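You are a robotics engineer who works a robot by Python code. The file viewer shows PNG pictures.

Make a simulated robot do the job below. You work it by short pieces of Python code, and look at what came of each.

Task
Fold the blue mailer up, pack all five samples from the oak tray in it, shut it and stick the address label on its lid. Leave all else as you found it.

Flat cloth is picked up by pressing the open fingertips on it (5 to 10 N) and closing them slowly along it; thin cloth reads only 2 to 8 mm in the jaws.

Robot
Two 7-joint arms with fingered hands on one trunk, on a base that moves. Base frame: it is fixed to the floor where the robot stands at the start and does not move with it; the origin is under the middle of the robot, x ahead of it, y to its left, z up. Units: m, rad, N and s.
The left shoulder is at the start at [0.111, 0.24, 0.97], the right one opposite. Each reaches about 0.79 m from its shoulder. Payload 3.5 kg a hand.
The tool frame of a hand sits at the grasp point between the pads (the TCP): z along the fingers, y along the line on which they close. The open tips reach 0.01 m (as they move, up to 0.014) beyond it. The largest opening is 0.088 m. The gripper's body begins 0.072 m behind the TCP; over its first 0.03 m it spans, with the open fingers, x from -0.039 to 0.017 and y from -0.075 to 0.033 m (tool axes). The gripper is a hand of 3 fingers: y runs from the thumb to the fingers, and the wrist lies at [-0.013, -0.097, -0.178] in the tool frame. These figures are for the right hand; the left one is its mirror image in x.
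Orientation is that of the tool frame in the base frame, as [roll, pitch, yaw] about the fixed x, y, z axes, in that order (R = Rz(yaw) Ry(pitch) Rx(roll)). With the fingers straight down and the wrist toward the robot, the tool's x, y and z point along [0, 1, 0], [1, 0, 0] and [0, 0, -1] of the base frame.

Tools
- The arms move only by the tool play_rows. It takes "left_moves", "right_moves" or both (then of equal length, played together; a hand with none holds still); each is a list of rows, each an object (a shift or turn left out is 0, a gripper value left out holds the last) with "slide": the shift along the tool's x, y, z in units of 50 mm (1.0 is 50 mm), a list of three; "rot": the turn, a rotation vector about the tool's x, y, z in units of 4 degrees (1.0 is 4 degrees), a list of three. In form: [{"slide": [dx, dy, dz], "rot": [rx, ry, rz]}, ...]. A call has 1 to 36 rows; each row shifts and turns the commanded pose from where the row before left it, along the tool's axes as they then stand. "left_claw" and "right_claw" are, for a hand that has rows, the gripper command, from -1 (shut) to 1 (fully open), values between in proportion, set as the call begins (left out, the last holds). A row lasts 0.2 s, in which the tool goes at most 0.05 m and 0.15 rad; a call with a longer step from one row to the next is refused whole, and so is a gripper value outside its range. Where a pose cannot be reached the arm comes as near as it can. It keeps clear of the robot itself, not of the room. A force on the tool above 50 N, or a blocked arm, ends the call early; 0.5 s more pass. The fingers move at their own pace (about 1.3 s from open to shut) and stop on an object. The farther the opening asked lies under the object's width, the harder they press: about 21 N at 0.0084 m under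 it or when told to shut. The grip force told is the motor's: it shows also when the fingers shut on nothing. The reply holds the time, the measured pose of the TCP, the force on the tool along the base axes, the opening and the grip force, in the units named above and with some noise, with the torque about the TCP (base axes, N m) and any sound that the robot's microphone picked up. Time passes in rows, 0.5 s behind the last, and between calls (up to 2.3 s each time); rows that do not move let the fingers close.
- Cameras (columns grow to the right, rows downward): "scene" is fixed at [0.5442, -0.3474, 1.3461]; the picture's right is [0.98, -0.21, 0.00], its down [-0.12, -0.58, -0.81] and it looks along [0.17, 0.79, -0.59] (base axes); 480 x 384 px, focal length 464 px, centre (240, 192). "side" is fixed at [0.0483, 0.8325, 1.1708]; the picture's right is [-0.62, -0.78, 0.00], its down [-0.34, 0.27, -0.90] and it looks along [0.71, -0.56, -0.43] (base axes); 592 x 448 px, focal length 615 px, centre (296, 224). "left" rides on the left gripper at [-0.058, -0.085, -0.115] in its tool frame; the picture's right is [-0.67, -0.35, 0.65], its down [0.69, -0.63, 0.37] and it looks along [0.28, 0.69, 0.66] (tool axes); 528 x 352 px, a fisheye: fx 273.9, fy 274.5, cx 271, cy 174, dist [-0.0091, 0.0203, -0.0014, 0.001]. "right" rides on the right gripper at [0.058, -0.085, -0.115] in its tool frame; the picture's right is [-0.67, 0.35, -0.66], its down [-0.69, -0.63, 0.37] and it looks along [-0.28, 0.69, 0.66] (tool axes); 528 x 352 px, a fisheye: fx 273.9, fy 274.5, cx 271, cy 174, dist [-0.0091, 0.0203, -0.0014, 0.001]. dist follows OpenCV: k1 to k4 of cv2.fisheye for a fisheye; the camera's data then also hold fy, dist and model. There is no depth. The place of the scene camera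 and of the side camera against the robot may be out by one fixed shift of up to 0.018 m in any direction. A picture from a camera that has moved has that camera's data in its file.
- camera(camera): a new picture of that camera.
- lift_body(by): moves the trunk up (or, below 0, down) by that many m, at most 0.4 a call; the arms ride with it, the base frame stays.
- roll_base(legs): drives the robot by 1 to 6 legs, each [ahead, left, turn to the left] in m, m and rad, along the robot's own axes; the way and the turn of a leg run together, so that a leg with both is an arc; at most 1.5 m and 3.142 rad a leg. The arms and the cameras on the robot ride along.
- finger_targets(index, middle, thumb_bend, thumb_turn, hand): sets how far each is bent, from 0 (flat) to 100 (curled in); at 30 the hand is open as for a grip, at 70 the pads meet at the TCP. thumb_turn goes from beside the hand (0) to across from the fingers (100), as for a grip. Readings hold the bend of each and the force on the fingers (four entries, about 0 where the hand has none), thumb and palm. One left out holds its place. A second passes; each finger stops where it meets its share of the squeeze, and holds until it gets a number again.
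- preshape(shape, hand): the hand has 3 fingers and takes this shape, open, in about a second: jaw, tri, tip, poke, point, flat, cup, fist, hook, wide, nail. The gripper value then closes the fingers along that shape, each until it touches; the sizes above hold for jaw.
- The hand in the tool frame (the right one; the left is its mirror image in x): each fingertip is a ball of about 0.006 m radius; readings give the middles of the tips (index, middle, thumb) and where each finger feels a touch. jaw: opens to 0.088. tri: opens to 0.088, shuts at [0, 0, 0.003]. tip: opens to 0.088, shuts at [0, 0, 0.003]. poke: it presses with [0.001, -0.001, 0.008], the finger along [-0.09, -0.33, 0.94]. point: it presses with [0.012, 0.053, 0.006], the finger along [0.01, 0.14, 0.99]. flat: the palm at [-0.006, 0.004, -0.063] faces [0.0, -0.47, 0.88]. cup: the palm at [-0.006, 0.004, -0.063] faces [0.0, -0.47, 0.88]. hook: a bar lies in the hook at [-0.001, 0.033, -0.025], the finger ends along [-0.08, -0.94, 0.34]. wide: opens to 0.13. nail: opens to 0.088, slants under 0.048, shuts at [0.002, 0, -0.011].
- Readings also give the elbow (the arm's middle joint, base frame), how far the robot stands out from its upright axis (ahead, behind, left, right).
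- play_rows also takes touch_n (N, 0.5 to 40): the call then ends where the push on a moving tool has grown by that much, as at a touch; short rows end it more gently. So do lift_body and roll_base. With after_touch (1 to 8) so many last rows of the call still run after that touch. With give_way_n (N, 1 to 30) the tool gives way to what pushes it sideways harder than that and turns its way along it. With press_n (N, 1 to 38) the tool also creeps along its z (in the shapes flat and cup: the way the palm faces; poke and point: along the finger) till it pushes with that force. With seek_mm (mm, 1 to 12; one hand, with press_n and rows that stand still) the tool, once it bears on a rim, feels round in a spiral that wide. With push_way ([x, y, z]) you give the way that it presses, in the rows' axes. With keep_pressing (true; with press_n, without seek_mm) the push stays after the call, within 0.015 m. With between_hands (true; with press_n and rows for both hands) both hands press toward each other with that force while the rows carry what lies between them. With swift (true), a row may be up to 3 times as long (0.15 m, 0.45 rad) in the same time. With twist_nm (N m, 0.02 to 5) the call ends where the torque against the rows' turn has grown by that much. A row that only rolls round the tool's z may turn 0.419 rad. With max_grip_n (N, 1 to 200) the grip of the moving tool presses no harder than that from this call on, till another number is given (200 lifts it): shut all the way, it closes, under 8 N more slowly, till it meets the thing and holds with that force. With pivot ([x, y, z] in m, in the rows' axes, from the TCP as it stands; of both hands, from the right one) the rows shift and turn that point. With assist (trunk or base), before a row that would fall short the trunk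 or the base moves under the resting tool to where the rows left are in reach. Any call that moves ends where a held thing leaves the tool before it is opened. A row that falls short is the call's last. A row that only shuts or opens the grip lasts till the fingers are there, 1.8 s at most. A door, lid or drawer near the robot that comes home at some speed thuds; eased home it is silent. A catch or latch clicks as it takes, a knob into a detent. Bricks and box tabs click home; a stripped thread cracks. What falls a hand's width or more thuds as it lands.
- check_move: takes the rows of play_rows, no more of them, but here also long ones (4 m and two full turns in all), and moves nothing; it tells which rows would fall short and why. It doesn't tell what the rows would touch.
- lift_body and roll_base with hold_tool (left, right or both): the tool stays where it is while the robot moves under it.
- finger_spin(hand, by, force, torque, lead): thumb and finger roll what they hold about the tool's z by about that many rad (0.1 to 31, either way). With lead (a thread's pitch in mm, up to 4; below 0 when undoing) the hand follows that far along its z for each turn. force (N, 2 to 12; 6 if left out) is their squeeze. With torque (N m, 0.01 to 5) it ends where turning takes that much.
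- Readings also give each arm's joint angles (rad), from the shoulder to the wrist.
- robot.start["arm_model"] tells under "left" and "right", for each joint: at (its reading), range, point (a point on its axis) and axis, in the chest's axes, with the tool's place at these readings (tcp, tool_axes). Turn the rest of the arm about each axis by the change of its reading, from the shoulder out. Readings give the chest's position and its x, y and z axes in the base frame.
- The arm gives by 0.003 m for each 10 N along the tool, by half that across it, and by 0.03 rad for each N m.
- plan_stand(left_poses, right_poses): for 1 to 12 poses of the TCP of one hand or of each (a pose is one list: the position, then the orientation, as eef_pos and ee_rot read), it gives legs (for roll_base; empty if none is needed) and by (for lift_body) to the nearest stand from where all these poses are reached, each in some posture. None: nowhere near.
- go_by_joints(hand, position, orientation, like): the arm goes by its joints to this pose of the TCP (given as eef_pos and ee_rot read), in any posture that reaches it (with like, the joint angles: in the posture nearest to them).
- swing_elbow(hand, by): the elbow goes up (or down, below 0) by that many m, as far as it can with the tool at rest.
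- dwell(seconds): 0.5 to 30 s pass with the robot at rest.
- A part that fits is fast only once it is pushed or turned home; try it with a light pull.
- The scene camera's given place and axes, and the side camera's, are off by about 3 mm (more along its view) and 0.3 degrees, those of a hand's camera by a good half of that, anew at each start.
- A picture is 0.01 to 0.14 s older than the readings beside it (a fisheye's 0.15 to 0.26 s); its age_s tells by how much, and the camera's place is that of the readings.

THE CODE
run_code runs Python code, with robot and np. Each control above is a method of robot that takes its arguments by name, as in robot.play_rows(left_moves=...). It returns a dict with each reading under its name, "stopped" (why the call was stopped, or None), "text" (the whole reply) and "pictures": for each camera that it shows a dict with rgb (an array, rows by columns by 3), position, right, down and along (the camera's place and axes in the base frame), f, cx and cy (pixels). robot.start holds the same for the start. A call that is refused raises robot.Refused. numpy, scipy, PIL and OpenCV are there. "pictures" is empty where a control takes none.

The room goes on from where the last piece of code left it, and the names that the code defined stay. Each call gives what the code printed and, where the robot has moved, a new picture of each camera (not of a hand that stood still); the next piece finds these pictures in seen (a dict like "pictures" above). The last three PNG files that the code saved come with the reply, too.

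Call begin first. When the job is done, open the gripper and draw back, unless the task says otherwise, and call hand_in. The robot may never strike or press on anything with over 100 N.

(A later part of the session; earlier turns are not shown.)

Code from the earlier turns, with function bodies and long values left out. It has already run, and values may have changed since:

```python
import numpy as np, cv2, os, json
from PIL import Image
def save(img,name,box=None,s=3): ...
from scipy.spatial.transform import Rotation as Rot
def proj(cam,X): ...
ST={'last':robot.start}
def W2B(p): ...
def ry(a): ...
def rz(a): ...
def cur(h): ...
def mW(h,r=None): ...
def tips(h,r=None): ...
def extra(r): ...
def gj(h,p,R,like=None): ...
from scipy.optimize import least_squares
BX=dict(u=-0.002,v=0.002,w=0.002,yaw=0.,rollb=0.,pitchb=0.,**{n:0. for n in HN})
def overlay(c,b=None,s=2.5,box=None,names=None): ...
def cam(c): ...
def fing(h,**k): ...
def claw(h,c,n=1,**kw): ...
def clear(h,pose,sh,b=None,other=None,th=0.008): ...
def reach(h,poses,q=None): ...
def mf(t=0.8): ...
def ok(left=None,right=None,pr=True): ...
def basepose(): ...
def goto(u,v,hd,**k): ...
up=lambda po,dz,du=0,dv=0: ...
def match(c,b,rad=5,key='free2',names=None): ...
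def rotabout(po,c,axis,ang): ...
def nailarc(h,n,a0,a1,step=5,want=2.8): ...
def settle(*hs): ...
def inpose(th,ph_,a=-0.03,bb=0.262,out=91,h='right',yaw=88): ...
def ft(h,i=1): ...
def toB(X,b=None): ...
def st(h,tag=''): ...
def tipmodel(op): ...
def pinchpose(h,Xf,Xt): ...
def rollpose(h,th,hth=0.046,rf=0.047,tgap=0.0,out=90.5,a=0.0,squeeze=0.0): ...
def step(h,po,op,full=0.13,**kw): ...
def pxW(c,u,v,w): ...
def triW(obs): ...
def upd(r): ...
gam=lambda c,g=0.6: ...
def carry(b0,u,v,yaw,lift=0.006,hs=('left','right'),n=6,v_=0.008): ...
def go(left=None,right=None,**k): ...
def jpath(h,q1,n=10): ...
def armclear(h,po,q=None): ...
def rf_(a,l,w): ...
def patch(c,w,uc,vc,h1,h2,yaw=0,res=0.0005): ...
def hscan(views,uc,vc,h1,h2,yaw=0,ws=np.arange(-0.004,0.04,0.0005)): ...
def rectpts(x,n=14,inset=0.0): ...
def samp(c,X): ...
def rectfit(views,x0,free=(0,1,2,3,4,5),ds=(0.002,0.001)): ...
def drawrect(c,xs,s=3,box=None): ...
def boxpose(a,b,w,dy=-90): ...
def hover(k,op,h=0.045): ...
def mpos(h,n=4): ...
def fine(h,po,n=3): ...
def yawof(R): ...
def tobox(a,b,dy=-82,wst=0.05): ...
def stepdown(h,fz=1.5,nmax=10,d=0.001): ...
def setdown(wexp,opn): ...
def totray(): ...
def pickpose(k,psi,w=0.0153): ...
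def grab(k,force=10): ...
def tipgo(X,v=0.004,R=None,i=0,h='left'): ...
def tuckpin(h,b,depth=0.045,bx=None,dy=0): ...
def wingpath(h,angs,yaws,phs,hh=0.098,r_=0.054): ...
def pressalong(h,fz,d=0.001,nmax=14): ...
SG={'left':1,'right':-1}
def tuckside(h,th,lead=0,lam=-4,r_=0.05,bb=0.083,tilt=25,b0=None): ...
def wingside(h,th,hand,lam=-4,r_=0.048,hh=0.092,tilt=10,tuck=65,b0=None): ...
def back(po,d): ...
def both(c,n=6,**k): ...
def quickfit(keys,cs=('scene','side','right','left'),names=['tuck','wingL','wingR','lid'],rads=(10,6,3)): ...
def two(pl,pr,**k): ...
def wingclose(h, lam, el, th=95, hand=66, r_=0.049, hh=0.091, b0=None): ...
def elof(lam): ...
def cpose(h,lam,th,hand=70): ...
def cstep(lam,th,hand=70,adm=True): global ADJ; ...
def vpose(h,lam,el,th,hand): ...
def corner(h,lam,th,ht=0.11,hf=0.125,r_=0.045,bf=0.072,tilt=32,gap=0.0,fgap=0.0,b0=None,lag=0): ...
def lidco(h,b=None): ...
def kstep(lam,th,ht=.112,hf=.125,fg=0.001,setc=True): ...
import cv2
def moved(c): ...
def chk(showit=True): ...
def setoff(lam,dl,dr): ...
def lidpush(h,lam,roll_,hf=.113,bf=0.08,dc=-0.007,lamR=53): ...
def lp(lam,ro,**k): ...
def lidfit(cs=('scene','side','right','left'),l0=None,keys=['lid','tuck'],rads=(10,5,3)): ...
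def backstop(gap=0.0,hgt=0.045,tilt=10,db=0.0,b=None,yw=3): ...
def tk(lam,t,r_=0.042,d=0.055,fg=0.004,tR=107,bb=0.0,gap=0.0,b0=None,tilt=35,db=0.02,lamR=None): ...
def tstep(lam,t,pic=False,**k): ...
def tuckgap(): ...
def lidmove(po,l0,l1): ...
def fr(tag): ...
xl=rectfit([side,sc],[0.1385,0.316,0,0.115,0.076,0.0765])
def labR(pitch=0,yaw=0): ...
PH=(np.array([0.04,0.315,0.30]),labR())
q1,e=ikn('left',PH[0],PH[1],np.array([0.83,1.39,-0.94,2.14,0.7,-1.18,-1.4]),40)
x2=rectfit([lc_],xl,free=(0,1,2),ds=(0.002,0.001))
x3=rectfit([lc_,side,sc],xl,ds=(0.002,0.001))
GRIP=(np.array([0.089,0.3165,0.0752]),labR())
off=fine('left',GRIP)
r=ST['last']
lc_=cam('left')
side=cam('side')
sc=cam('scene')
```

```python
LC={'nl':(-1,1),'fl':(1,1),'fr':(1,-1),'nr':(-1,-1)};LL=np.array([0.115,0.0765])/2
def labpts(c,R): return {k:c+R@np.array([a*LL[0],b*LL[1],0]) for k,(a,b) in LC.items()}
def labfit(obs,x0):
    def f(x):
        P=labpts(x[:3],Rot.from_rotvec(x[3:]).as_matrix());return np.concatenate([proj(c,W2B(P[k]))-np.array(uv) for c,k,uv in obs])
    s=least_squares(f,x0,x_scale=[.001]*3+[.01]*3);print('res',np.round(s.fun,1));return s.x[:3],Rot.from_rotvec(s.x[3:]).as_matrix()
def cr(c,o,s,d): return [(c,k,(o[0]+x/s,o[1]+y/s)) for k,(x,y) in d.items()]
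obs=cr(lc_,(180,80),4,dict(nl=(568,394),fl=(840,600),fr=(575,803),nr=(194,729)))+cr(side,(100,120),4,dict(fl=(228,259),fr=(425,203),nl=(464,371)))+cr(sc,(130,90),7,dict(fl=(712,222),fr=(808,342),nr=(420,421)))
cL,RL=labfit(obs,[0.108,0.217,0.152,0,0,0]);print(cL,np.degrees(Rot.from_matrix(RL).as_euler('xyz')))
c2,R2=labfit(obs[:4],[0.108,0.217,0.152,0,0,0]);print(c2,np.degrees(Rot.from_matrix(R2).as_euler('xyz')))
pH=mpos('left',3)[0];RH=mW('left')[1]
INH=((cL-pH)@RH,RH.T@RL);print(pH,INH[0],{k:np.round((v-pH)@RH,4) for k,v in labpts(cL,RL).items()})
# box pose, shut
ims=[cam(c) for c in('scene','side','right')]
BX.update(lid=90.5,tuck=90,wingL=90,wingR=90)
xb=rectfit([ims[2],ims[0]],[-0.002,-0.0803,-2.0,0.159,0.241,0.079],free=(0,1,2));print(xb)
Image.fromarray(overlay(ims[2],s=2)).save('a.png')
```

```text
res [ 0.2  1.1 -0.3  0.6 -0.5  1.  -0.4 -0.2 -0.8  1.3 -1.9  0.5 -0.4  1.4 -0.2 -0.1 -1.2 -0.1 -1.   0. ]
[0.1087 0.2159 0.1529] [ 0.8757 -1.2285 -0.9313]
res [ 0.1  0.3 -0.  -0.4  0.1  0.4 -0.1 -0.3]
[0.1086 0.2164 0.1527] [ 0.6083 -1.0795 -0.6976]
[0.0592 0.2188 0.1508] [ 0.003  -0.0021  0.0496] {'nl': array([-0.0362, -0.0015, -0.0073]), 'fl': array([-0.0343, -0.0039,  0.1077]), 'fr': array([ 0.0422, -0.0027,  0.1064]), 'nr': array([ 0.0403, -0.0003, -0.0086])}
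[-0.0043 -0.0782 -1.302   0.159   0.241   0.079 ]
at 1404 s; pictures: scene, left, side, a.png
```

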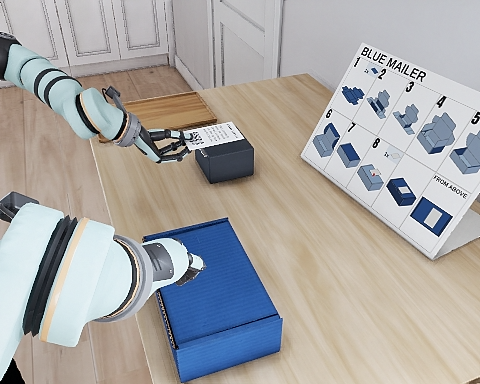

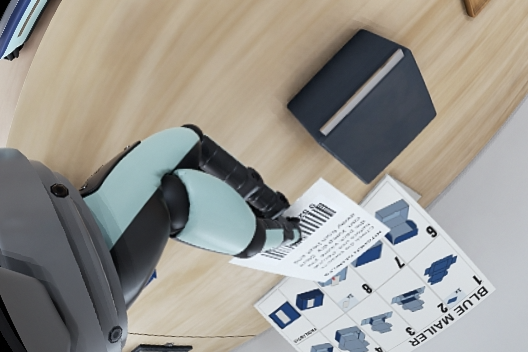

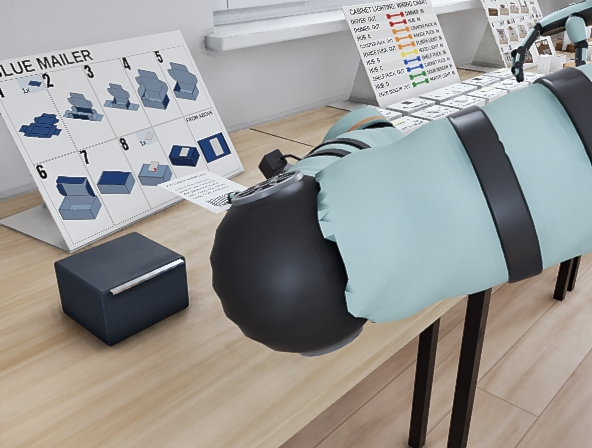

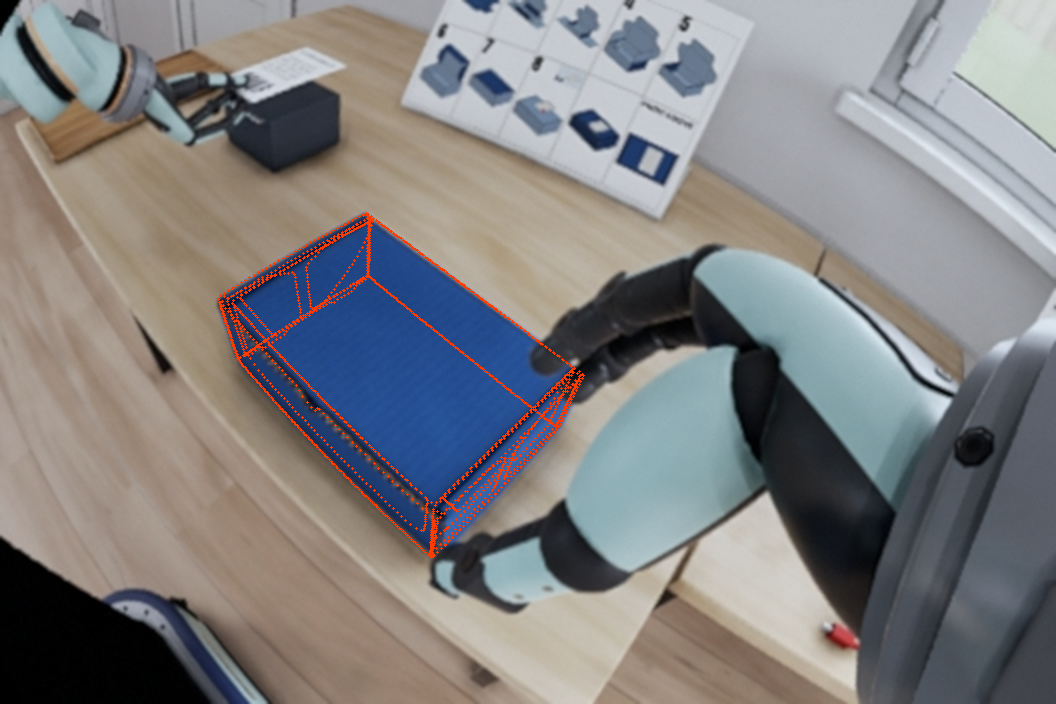

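```python
BX.update(u=-0.003,v=-0.080,yaw=-2.0,lid=90.3)
WLID=0.0785
def laypose(phi,dz=0.0,da=0.0,db=0.0):
    Rb=rz(BX['yaw']);far=np.array([BX['u'],BX['v'],0])+Rb@np.array([LL[0]-0.001+da,-0.0205+db,0])+[0,0,WLID+dz]
    Rl=Rb@ry(phi);c=far-Rl[:,0]*LL[0];RH=Rl@INH[1].T;return (c-RH@INH[0],RH)
for phi in (14,16,18,20,22): 
    po=laypose(phi);print(phi,np.round(po[0],4),clear('left',po,-0.93,th=0.012))
go(left=up(cur('left'),0.05,-0.03),v=0.015)
goto(-0.59,-0.17,-4.0)
print({h:np.round(mW(h)[0],3) for h in SG},ST['last']['left_finger forces'])
PLay=[laypose(10,0.07),laypose(20,0.02),laypose(20),up(laypose(20),0,-0.05)]
print(ok(left=PLay));reach('left',PLay)
```

```text
14 [-0.0513 -0.0967  0.1034] {'front': ('middle', -7.5), 'lid': ('middle', -7.3), 'tuck': ('middle', -5.7)}
16 [-0.0504 -0.0967  0.107 ] {'front': ('middle', -5.4), 'lid': ('middle', -4.3), 'tuck': ('middle', -3.6)}
18 [-0.0493 -0.0968  0.1106] {'front': ('middle', -0.7), 'lid': ('middle', -0.1), 'tuck': ('middle', 0.5)}
20 [-0.0482 -0.0968  0.1141] {'front': ('middle', 4.0), 'lid': ('middle', 4.1), 'tuck': ('middle', 4.9)}
22 [-0.0469 -0.0968  0.1176] {'front': ('middle', 8.8), 'lid': ('middle', 8.4), 'tuck': ('middle', 9.3)}
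base at [-0.5886 -0.1766] heading -3.4 None []
{'left': array([-0.003,  0.013,  0.2  ]), 'right': array([-0.142, -0.441,  0.254])} [5.4, 2.7, 0.1, 0.1, 8.2, 0.0]
True
    [ 1.01  0.73 -1.02  2.09  1.03 -1.98 -1.09] e 0.0000 elbow [-0.26  0.18  0.26]
    [ 1.03  0.71 -1.    1.97  1.18 -1.92 -1.18] e 0.0000 elbow [-0.25  0.17  0.26]
    [ 1.    0.69 -1.02  1.94  1.11 -1.87 -1.21] e 0.0000 elbow [-0.26  0.17  0.25]
    [ 0.94  0.71 -1.06  2.11  1.14 -2.02 -1.03] e 0.0000 elbow [-0.27  0.18  0.24]
at 1407 s; pictures: scene, right, left, side
```

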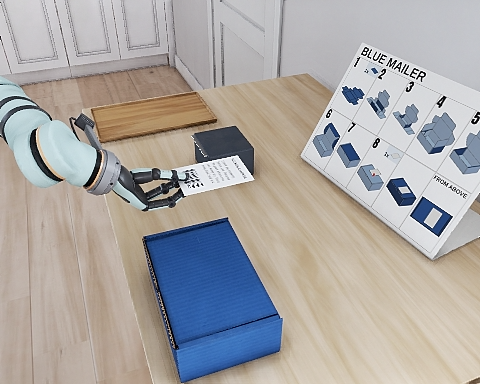

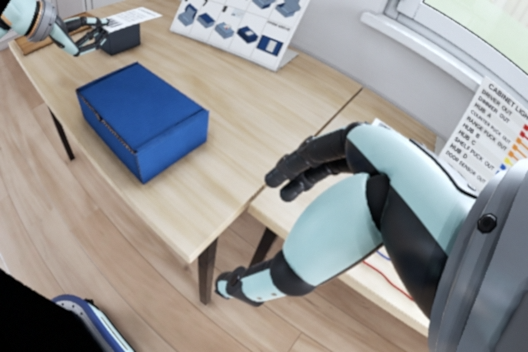

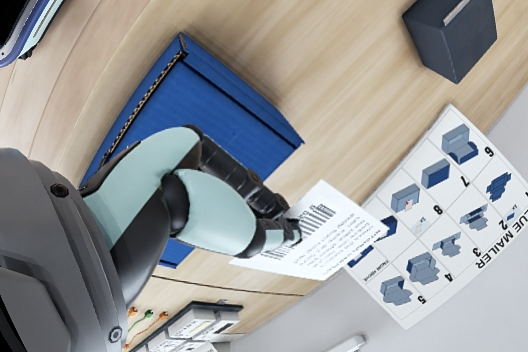

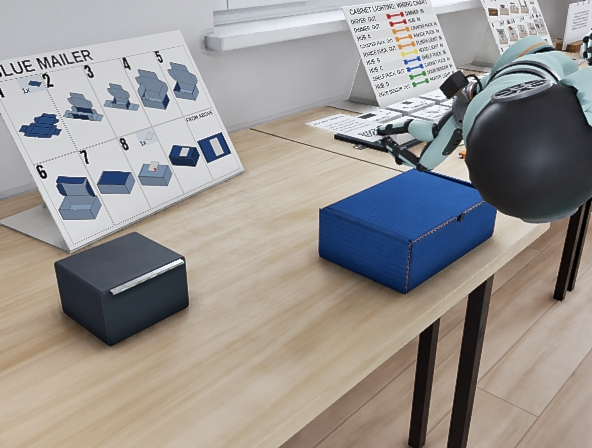

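```python
go(right=(np.array([0.0,-0.29,0.17]),mW('right')[1]),v=0.02)
go(left=[laypose(10,0.07),laypose(20,0.012)],v=0.012,w=0.05,hold=3)
def labnow(h='left'):
    p=mW(h)[0];R=mW(h)[1];return p+R@INH[0],R@INH[1]
def drawlab(c,cl,Rl,s=2,box=None,extra_=None):
    im=cv2.resize(c['rgb'],None,fx=s,fy=s,interpolation=cv2.INTER_CUBIC)
    for (cc,RR_),col in [((cl,Rl),(255,0,0))]+([(extra_,(0,255,0))] if extra_ else []):
        P=labpts(cc,RR_);ks=['nl','fl','fr','nr']
        for a,b in zip(ks,ks[1:]+ks[:1]):
            for t in np.linspace(0,1,14):
                q=proj(c,W2B(P[a]*(1-t)+P[b]*t));cv2.circle(im,(int(q[0]*s),int(q[1]*s)),1,col,-1)
    return im if box is None else im[box[1]*s:box[3]*s,box[0]*s:box[2]*s]
TGT=(np.array([BX['u'],BX['v'],WLID])+rz(BX['yaw'])@np.array([-0.001,-0.0205,0]),rz(BX['yaw']))
def labshow():
    ims=[cam(c) for c in('scene','right','left')];cl,Rl=labnow()
    Image.fromarray(drawlab(ims[0],cl,Rl,5,(110,180,320,384),TGT)).save('a.png');Image.fromarray(drawlab(ims[1],cl,Rl,3,(0,20,400,352),TGT)).save('b.png');Image.fromarray(drawlab(ims[2],cl,Rl,2,None,TGT)).save('c.png');return ims
ims=labshow();print(mW('left')[0],laypose(20,0.012)[0])
```

```text
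[-0.0496 -0.0938  0.1255] [-0.0482 -0.0968  0.1261]
at 1415 s; pictures: scene, right, left, side, a.png, b.png, c.png
```

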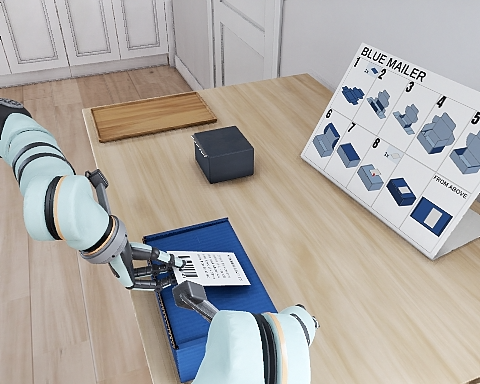

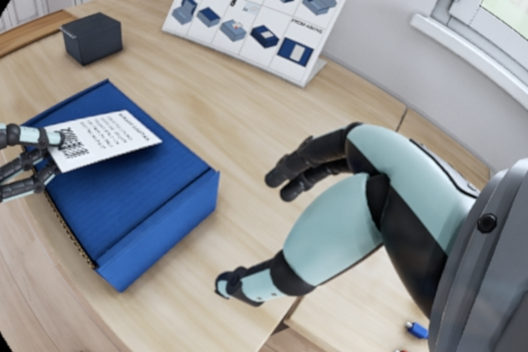

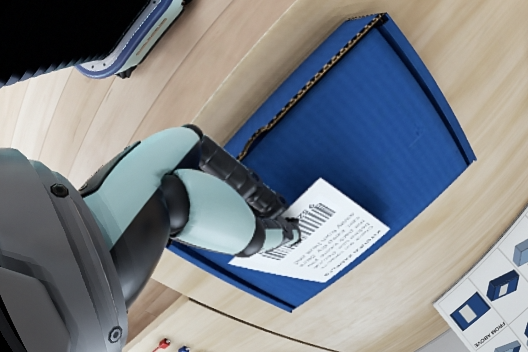

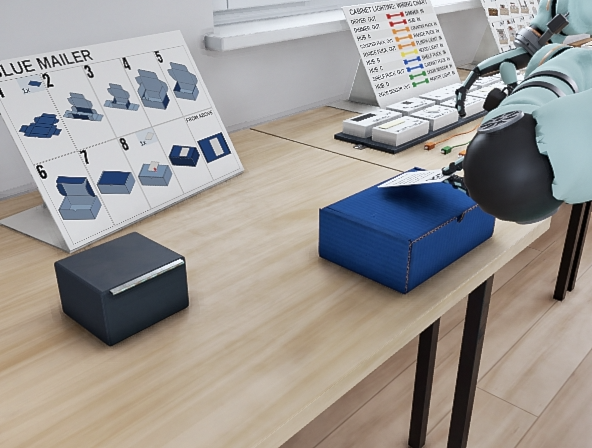

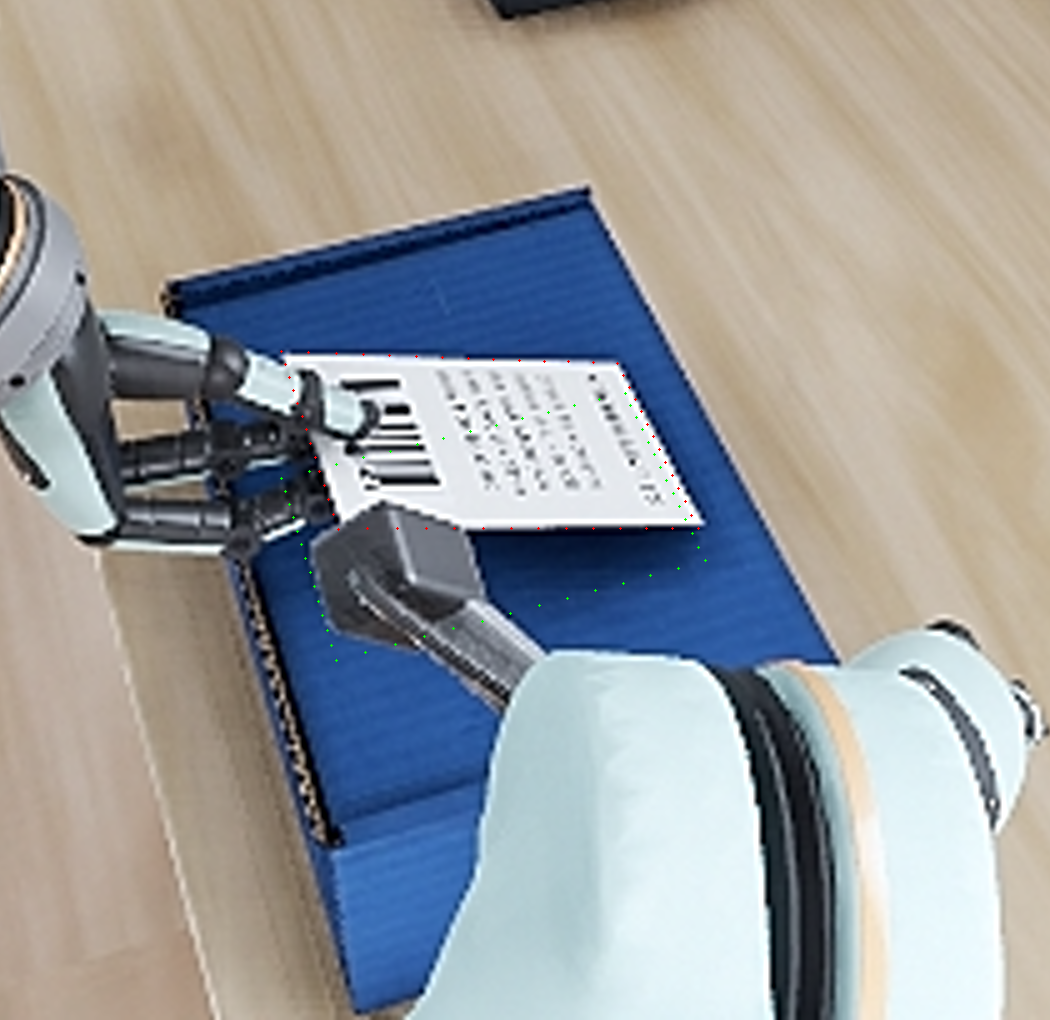

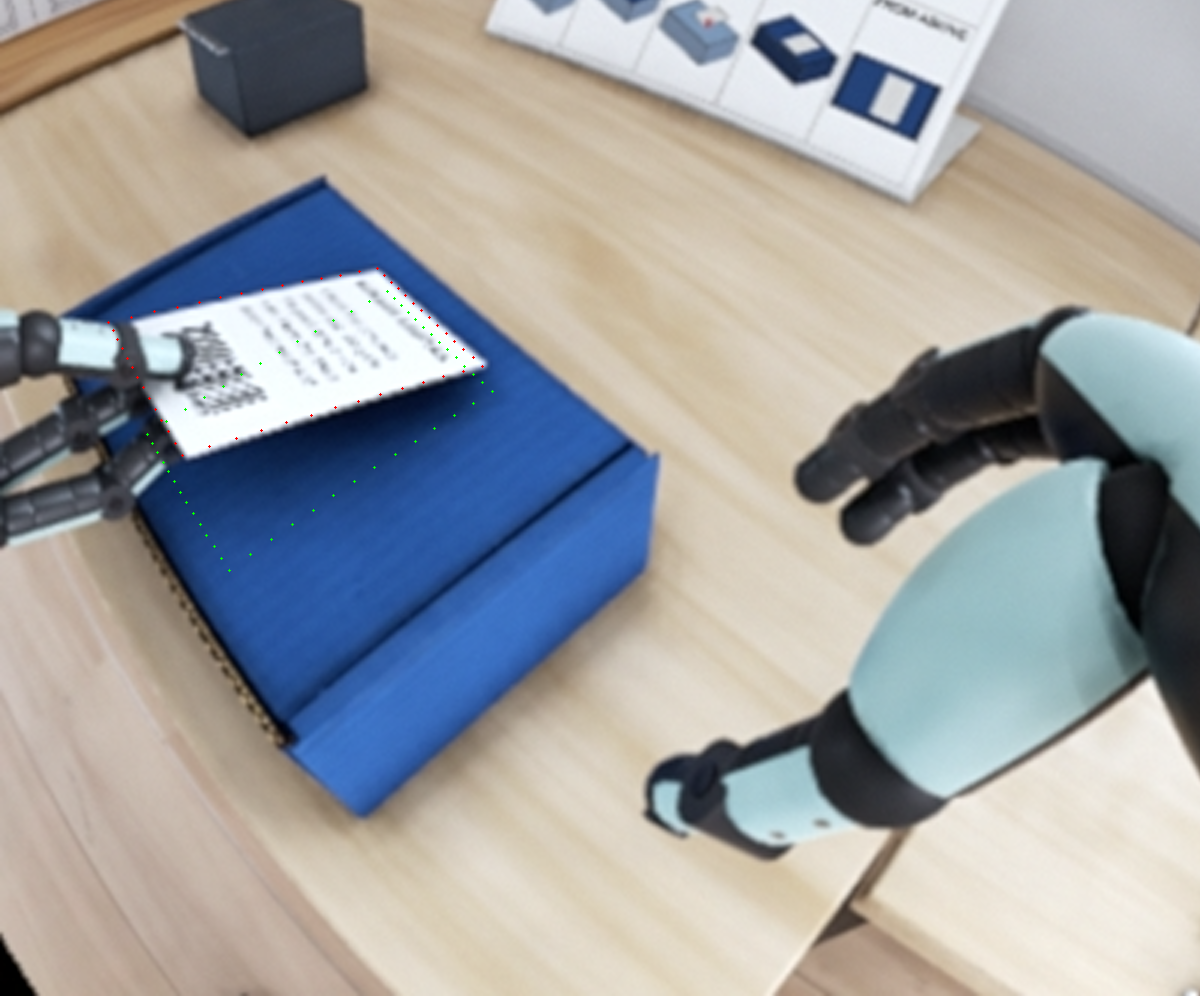

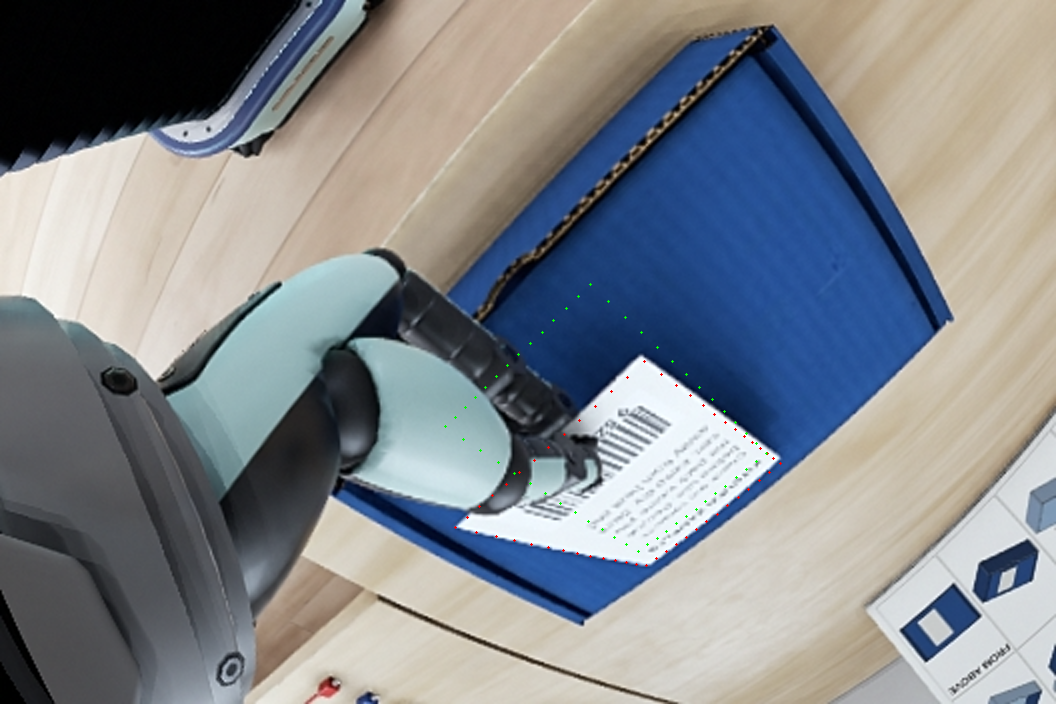

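```python
po=laypose(20,0.004);po=(po[0]+[0.001,-0.002,0],po[1])
go(left=po,v=0.003,hold=2);print(mW('left')[0],laypose(20,0.004)[0],mf(0.5)['left'])
po=up(po,-0.0045)
go(left=po,v=0.002,hold=2);print(mW('left')[0],laypose(20)[0],mf(0.5)['left'],ST['last']['left_finger forces'],ST['last']['left_bend'])
ims=labshow()
```

```text
[-0.0462 -0.0972  0.1181] [-0.0482 -0.0968  0.1181] [ 0.01 -0.34  0.03]
[-0.0478 -0.098   0.1142] [-0.0482 -0.0968  0.1141] [-0.3  -0.3   0.01] [5.2, 2.7, 0.1, 0.0, 7.9, 0.0] [68.0, 71.0, 70.0, 100.0]
at 1418 s; pictures: scene, left, side, a.png, b.png, c.png
```

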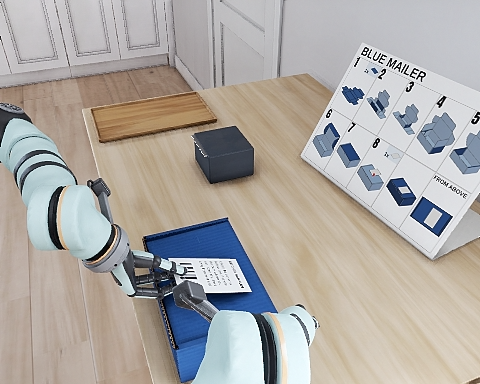

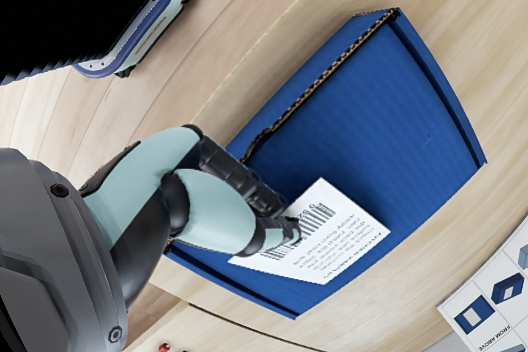

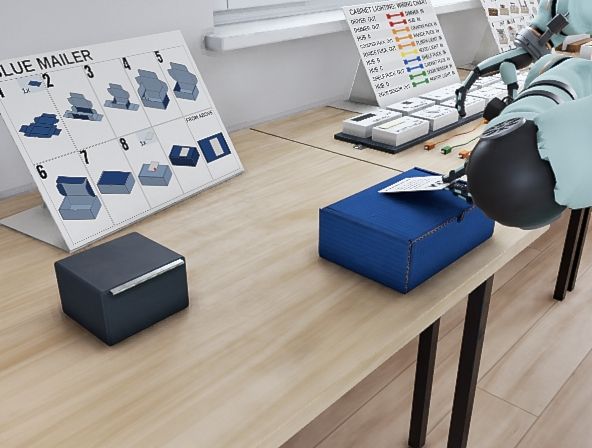

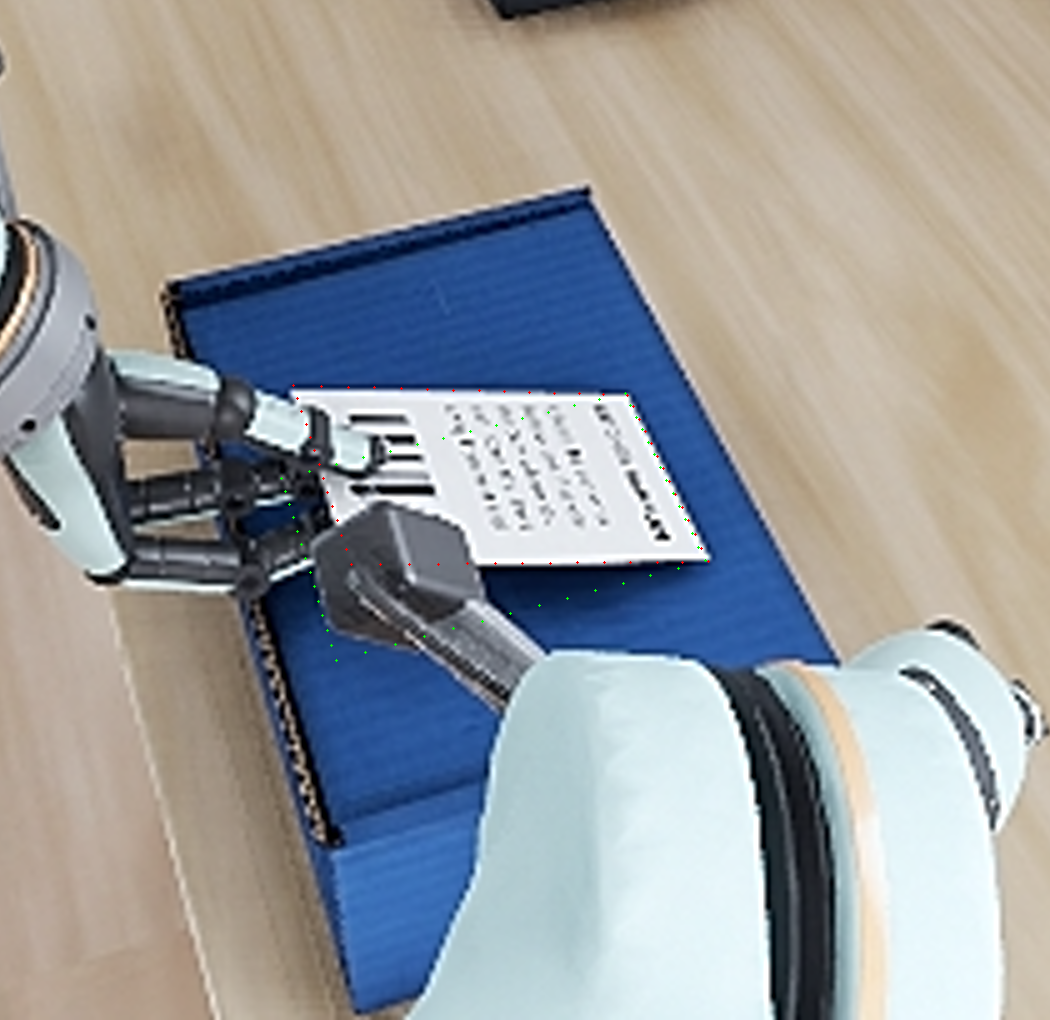

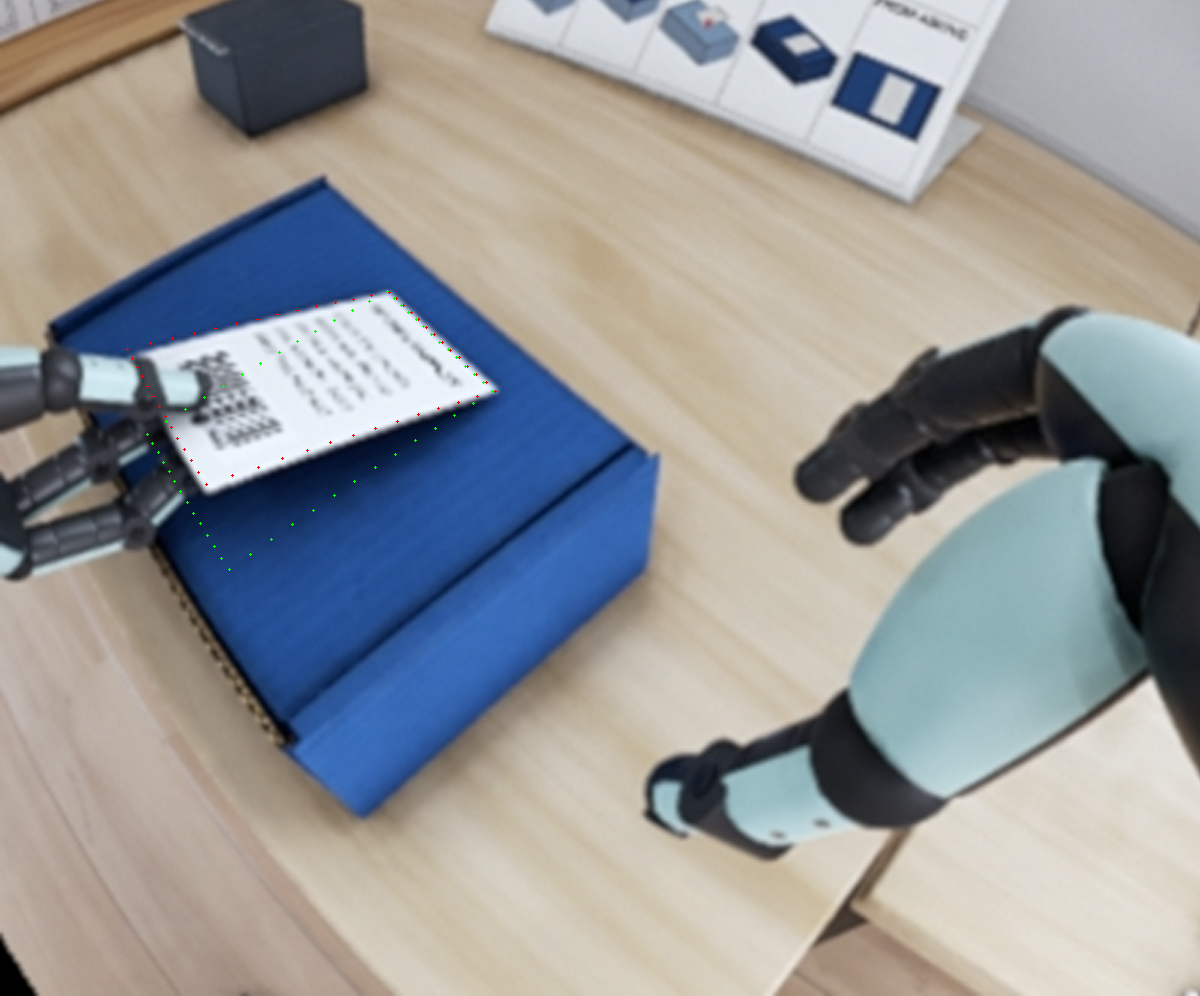

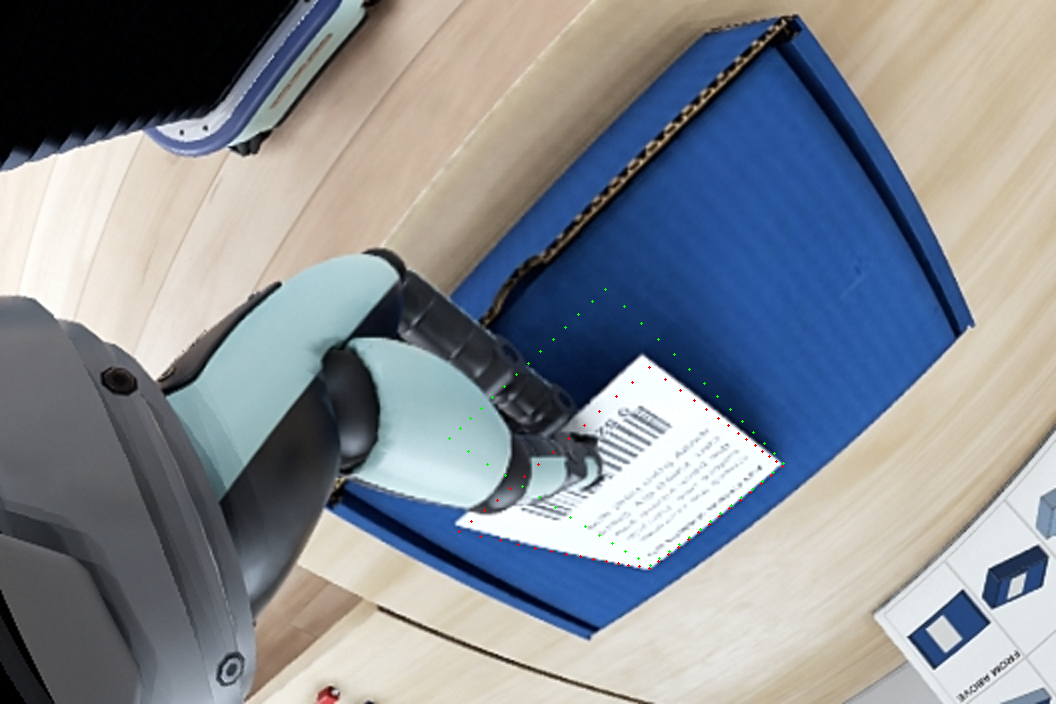

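```python
r=fing('left',thumb_bend=60);print(r['stopped'],r['left_bend'],r['left_fingertips'],r['left_finger forces'],extra(r))
ims=labshow()
```

```text
None [71.0, 71.0, 70.0, 100.0] [[-0.0043, -0.0002, 0.0029], [0.0087, 0.0041, 0.0026], [-0.0017, -0.0116, 0.0043]] [0.4, 0.0, 0.0, 0.0, 0.4, 0.1] []
at 1419 s; pictures: scene, side, a.png, b.png, c.png
```

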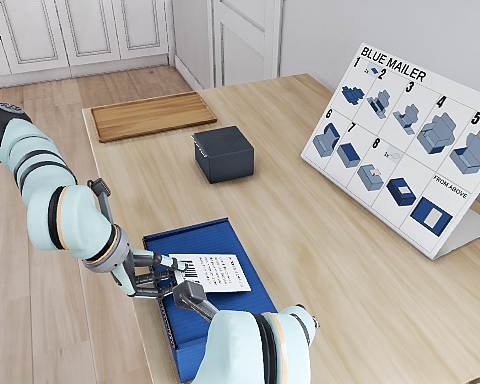

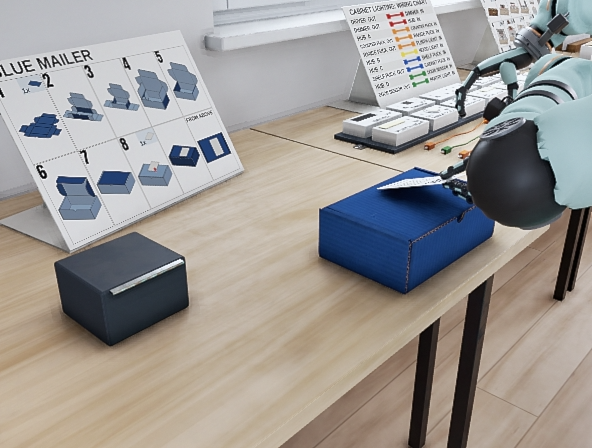

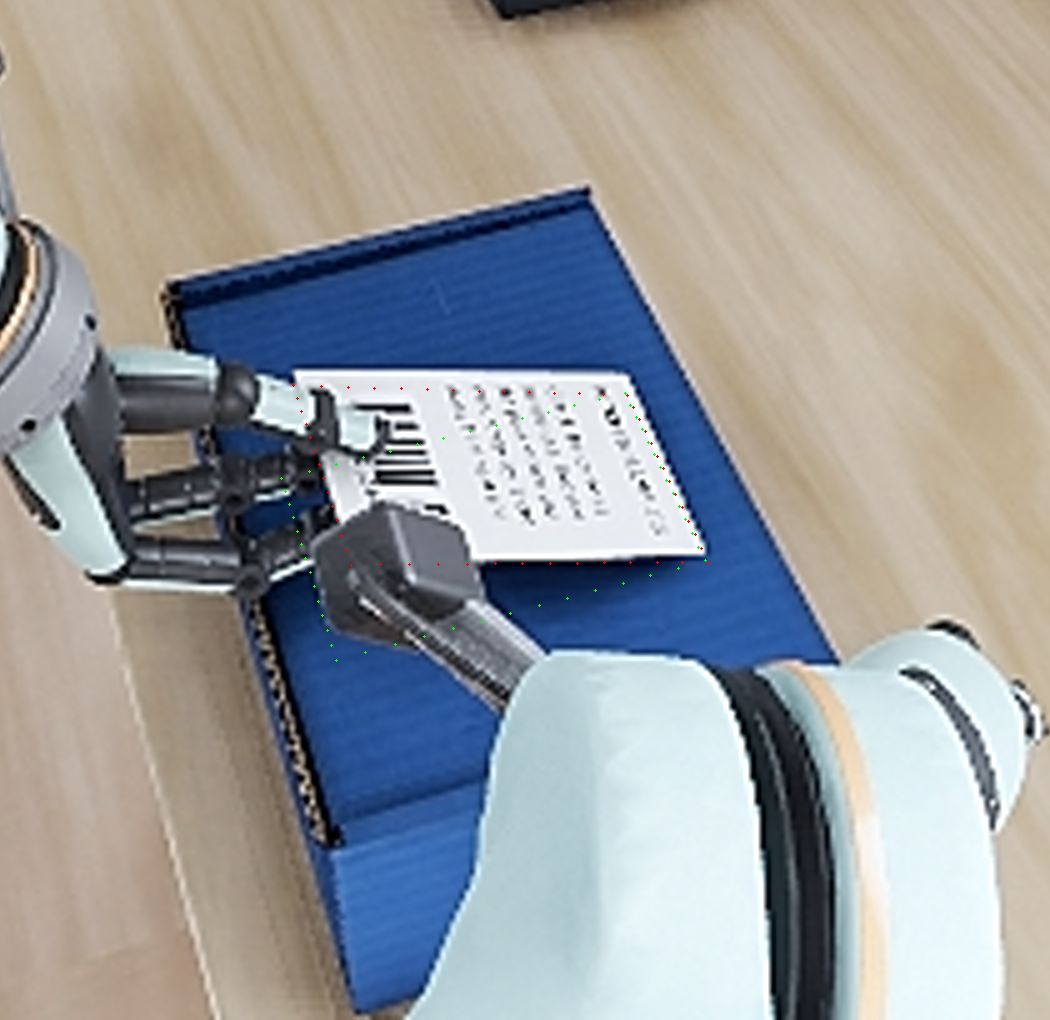

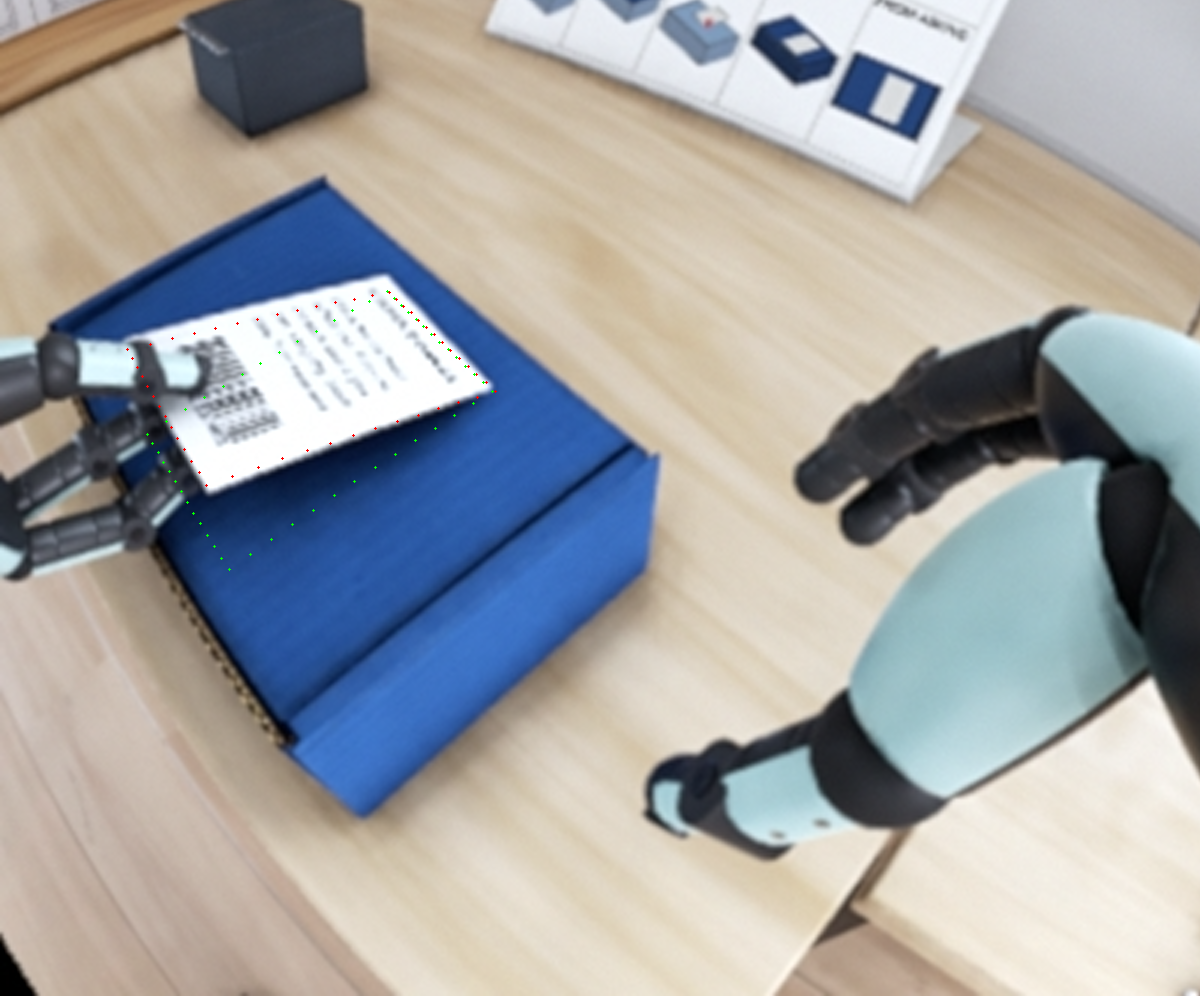

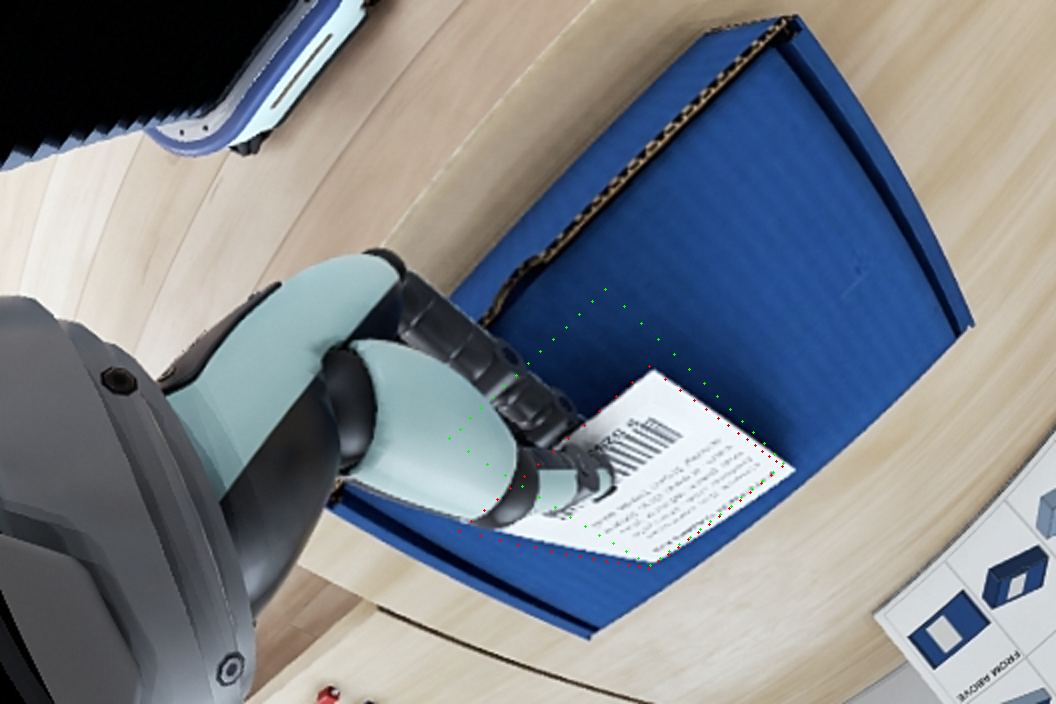

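```python
r=fing('left',thumb_bend=50,index=67,middle=70);print(r['stopped'],r['left_bend'],r['left_fingertips'],r['left_finger forces'],extra(r))
upd(robot.dwell(seconds=0.5));r=ST['last'];print(r['left_bend'],r['left_fingertips'],r['left_finger forces'])
ims=labshow()
```

```text
None [70.0, 70.0, 55.0, 100.0] [[-0.0048, 0.002, 0.0027], [0.0086, 0.0065, 0.0025], [0.0004, -0.0302, 0.0027]] [0.0, 0.0, 0.1, 0.1, 0.1, 0.1] []
[66.0, 70.0, 53.0, 100.0] [[-0.0049, 0.0047, 0.0048], [0.0086, 0.0065, 0.0025], [0.0004, -0.0302, 0.0027]] [0.0, 0.0, 0.1, 0.0, 0.0, 0.0]
at 1421 s; pictures: scene, left, side, a.png, b.png, c.png
```

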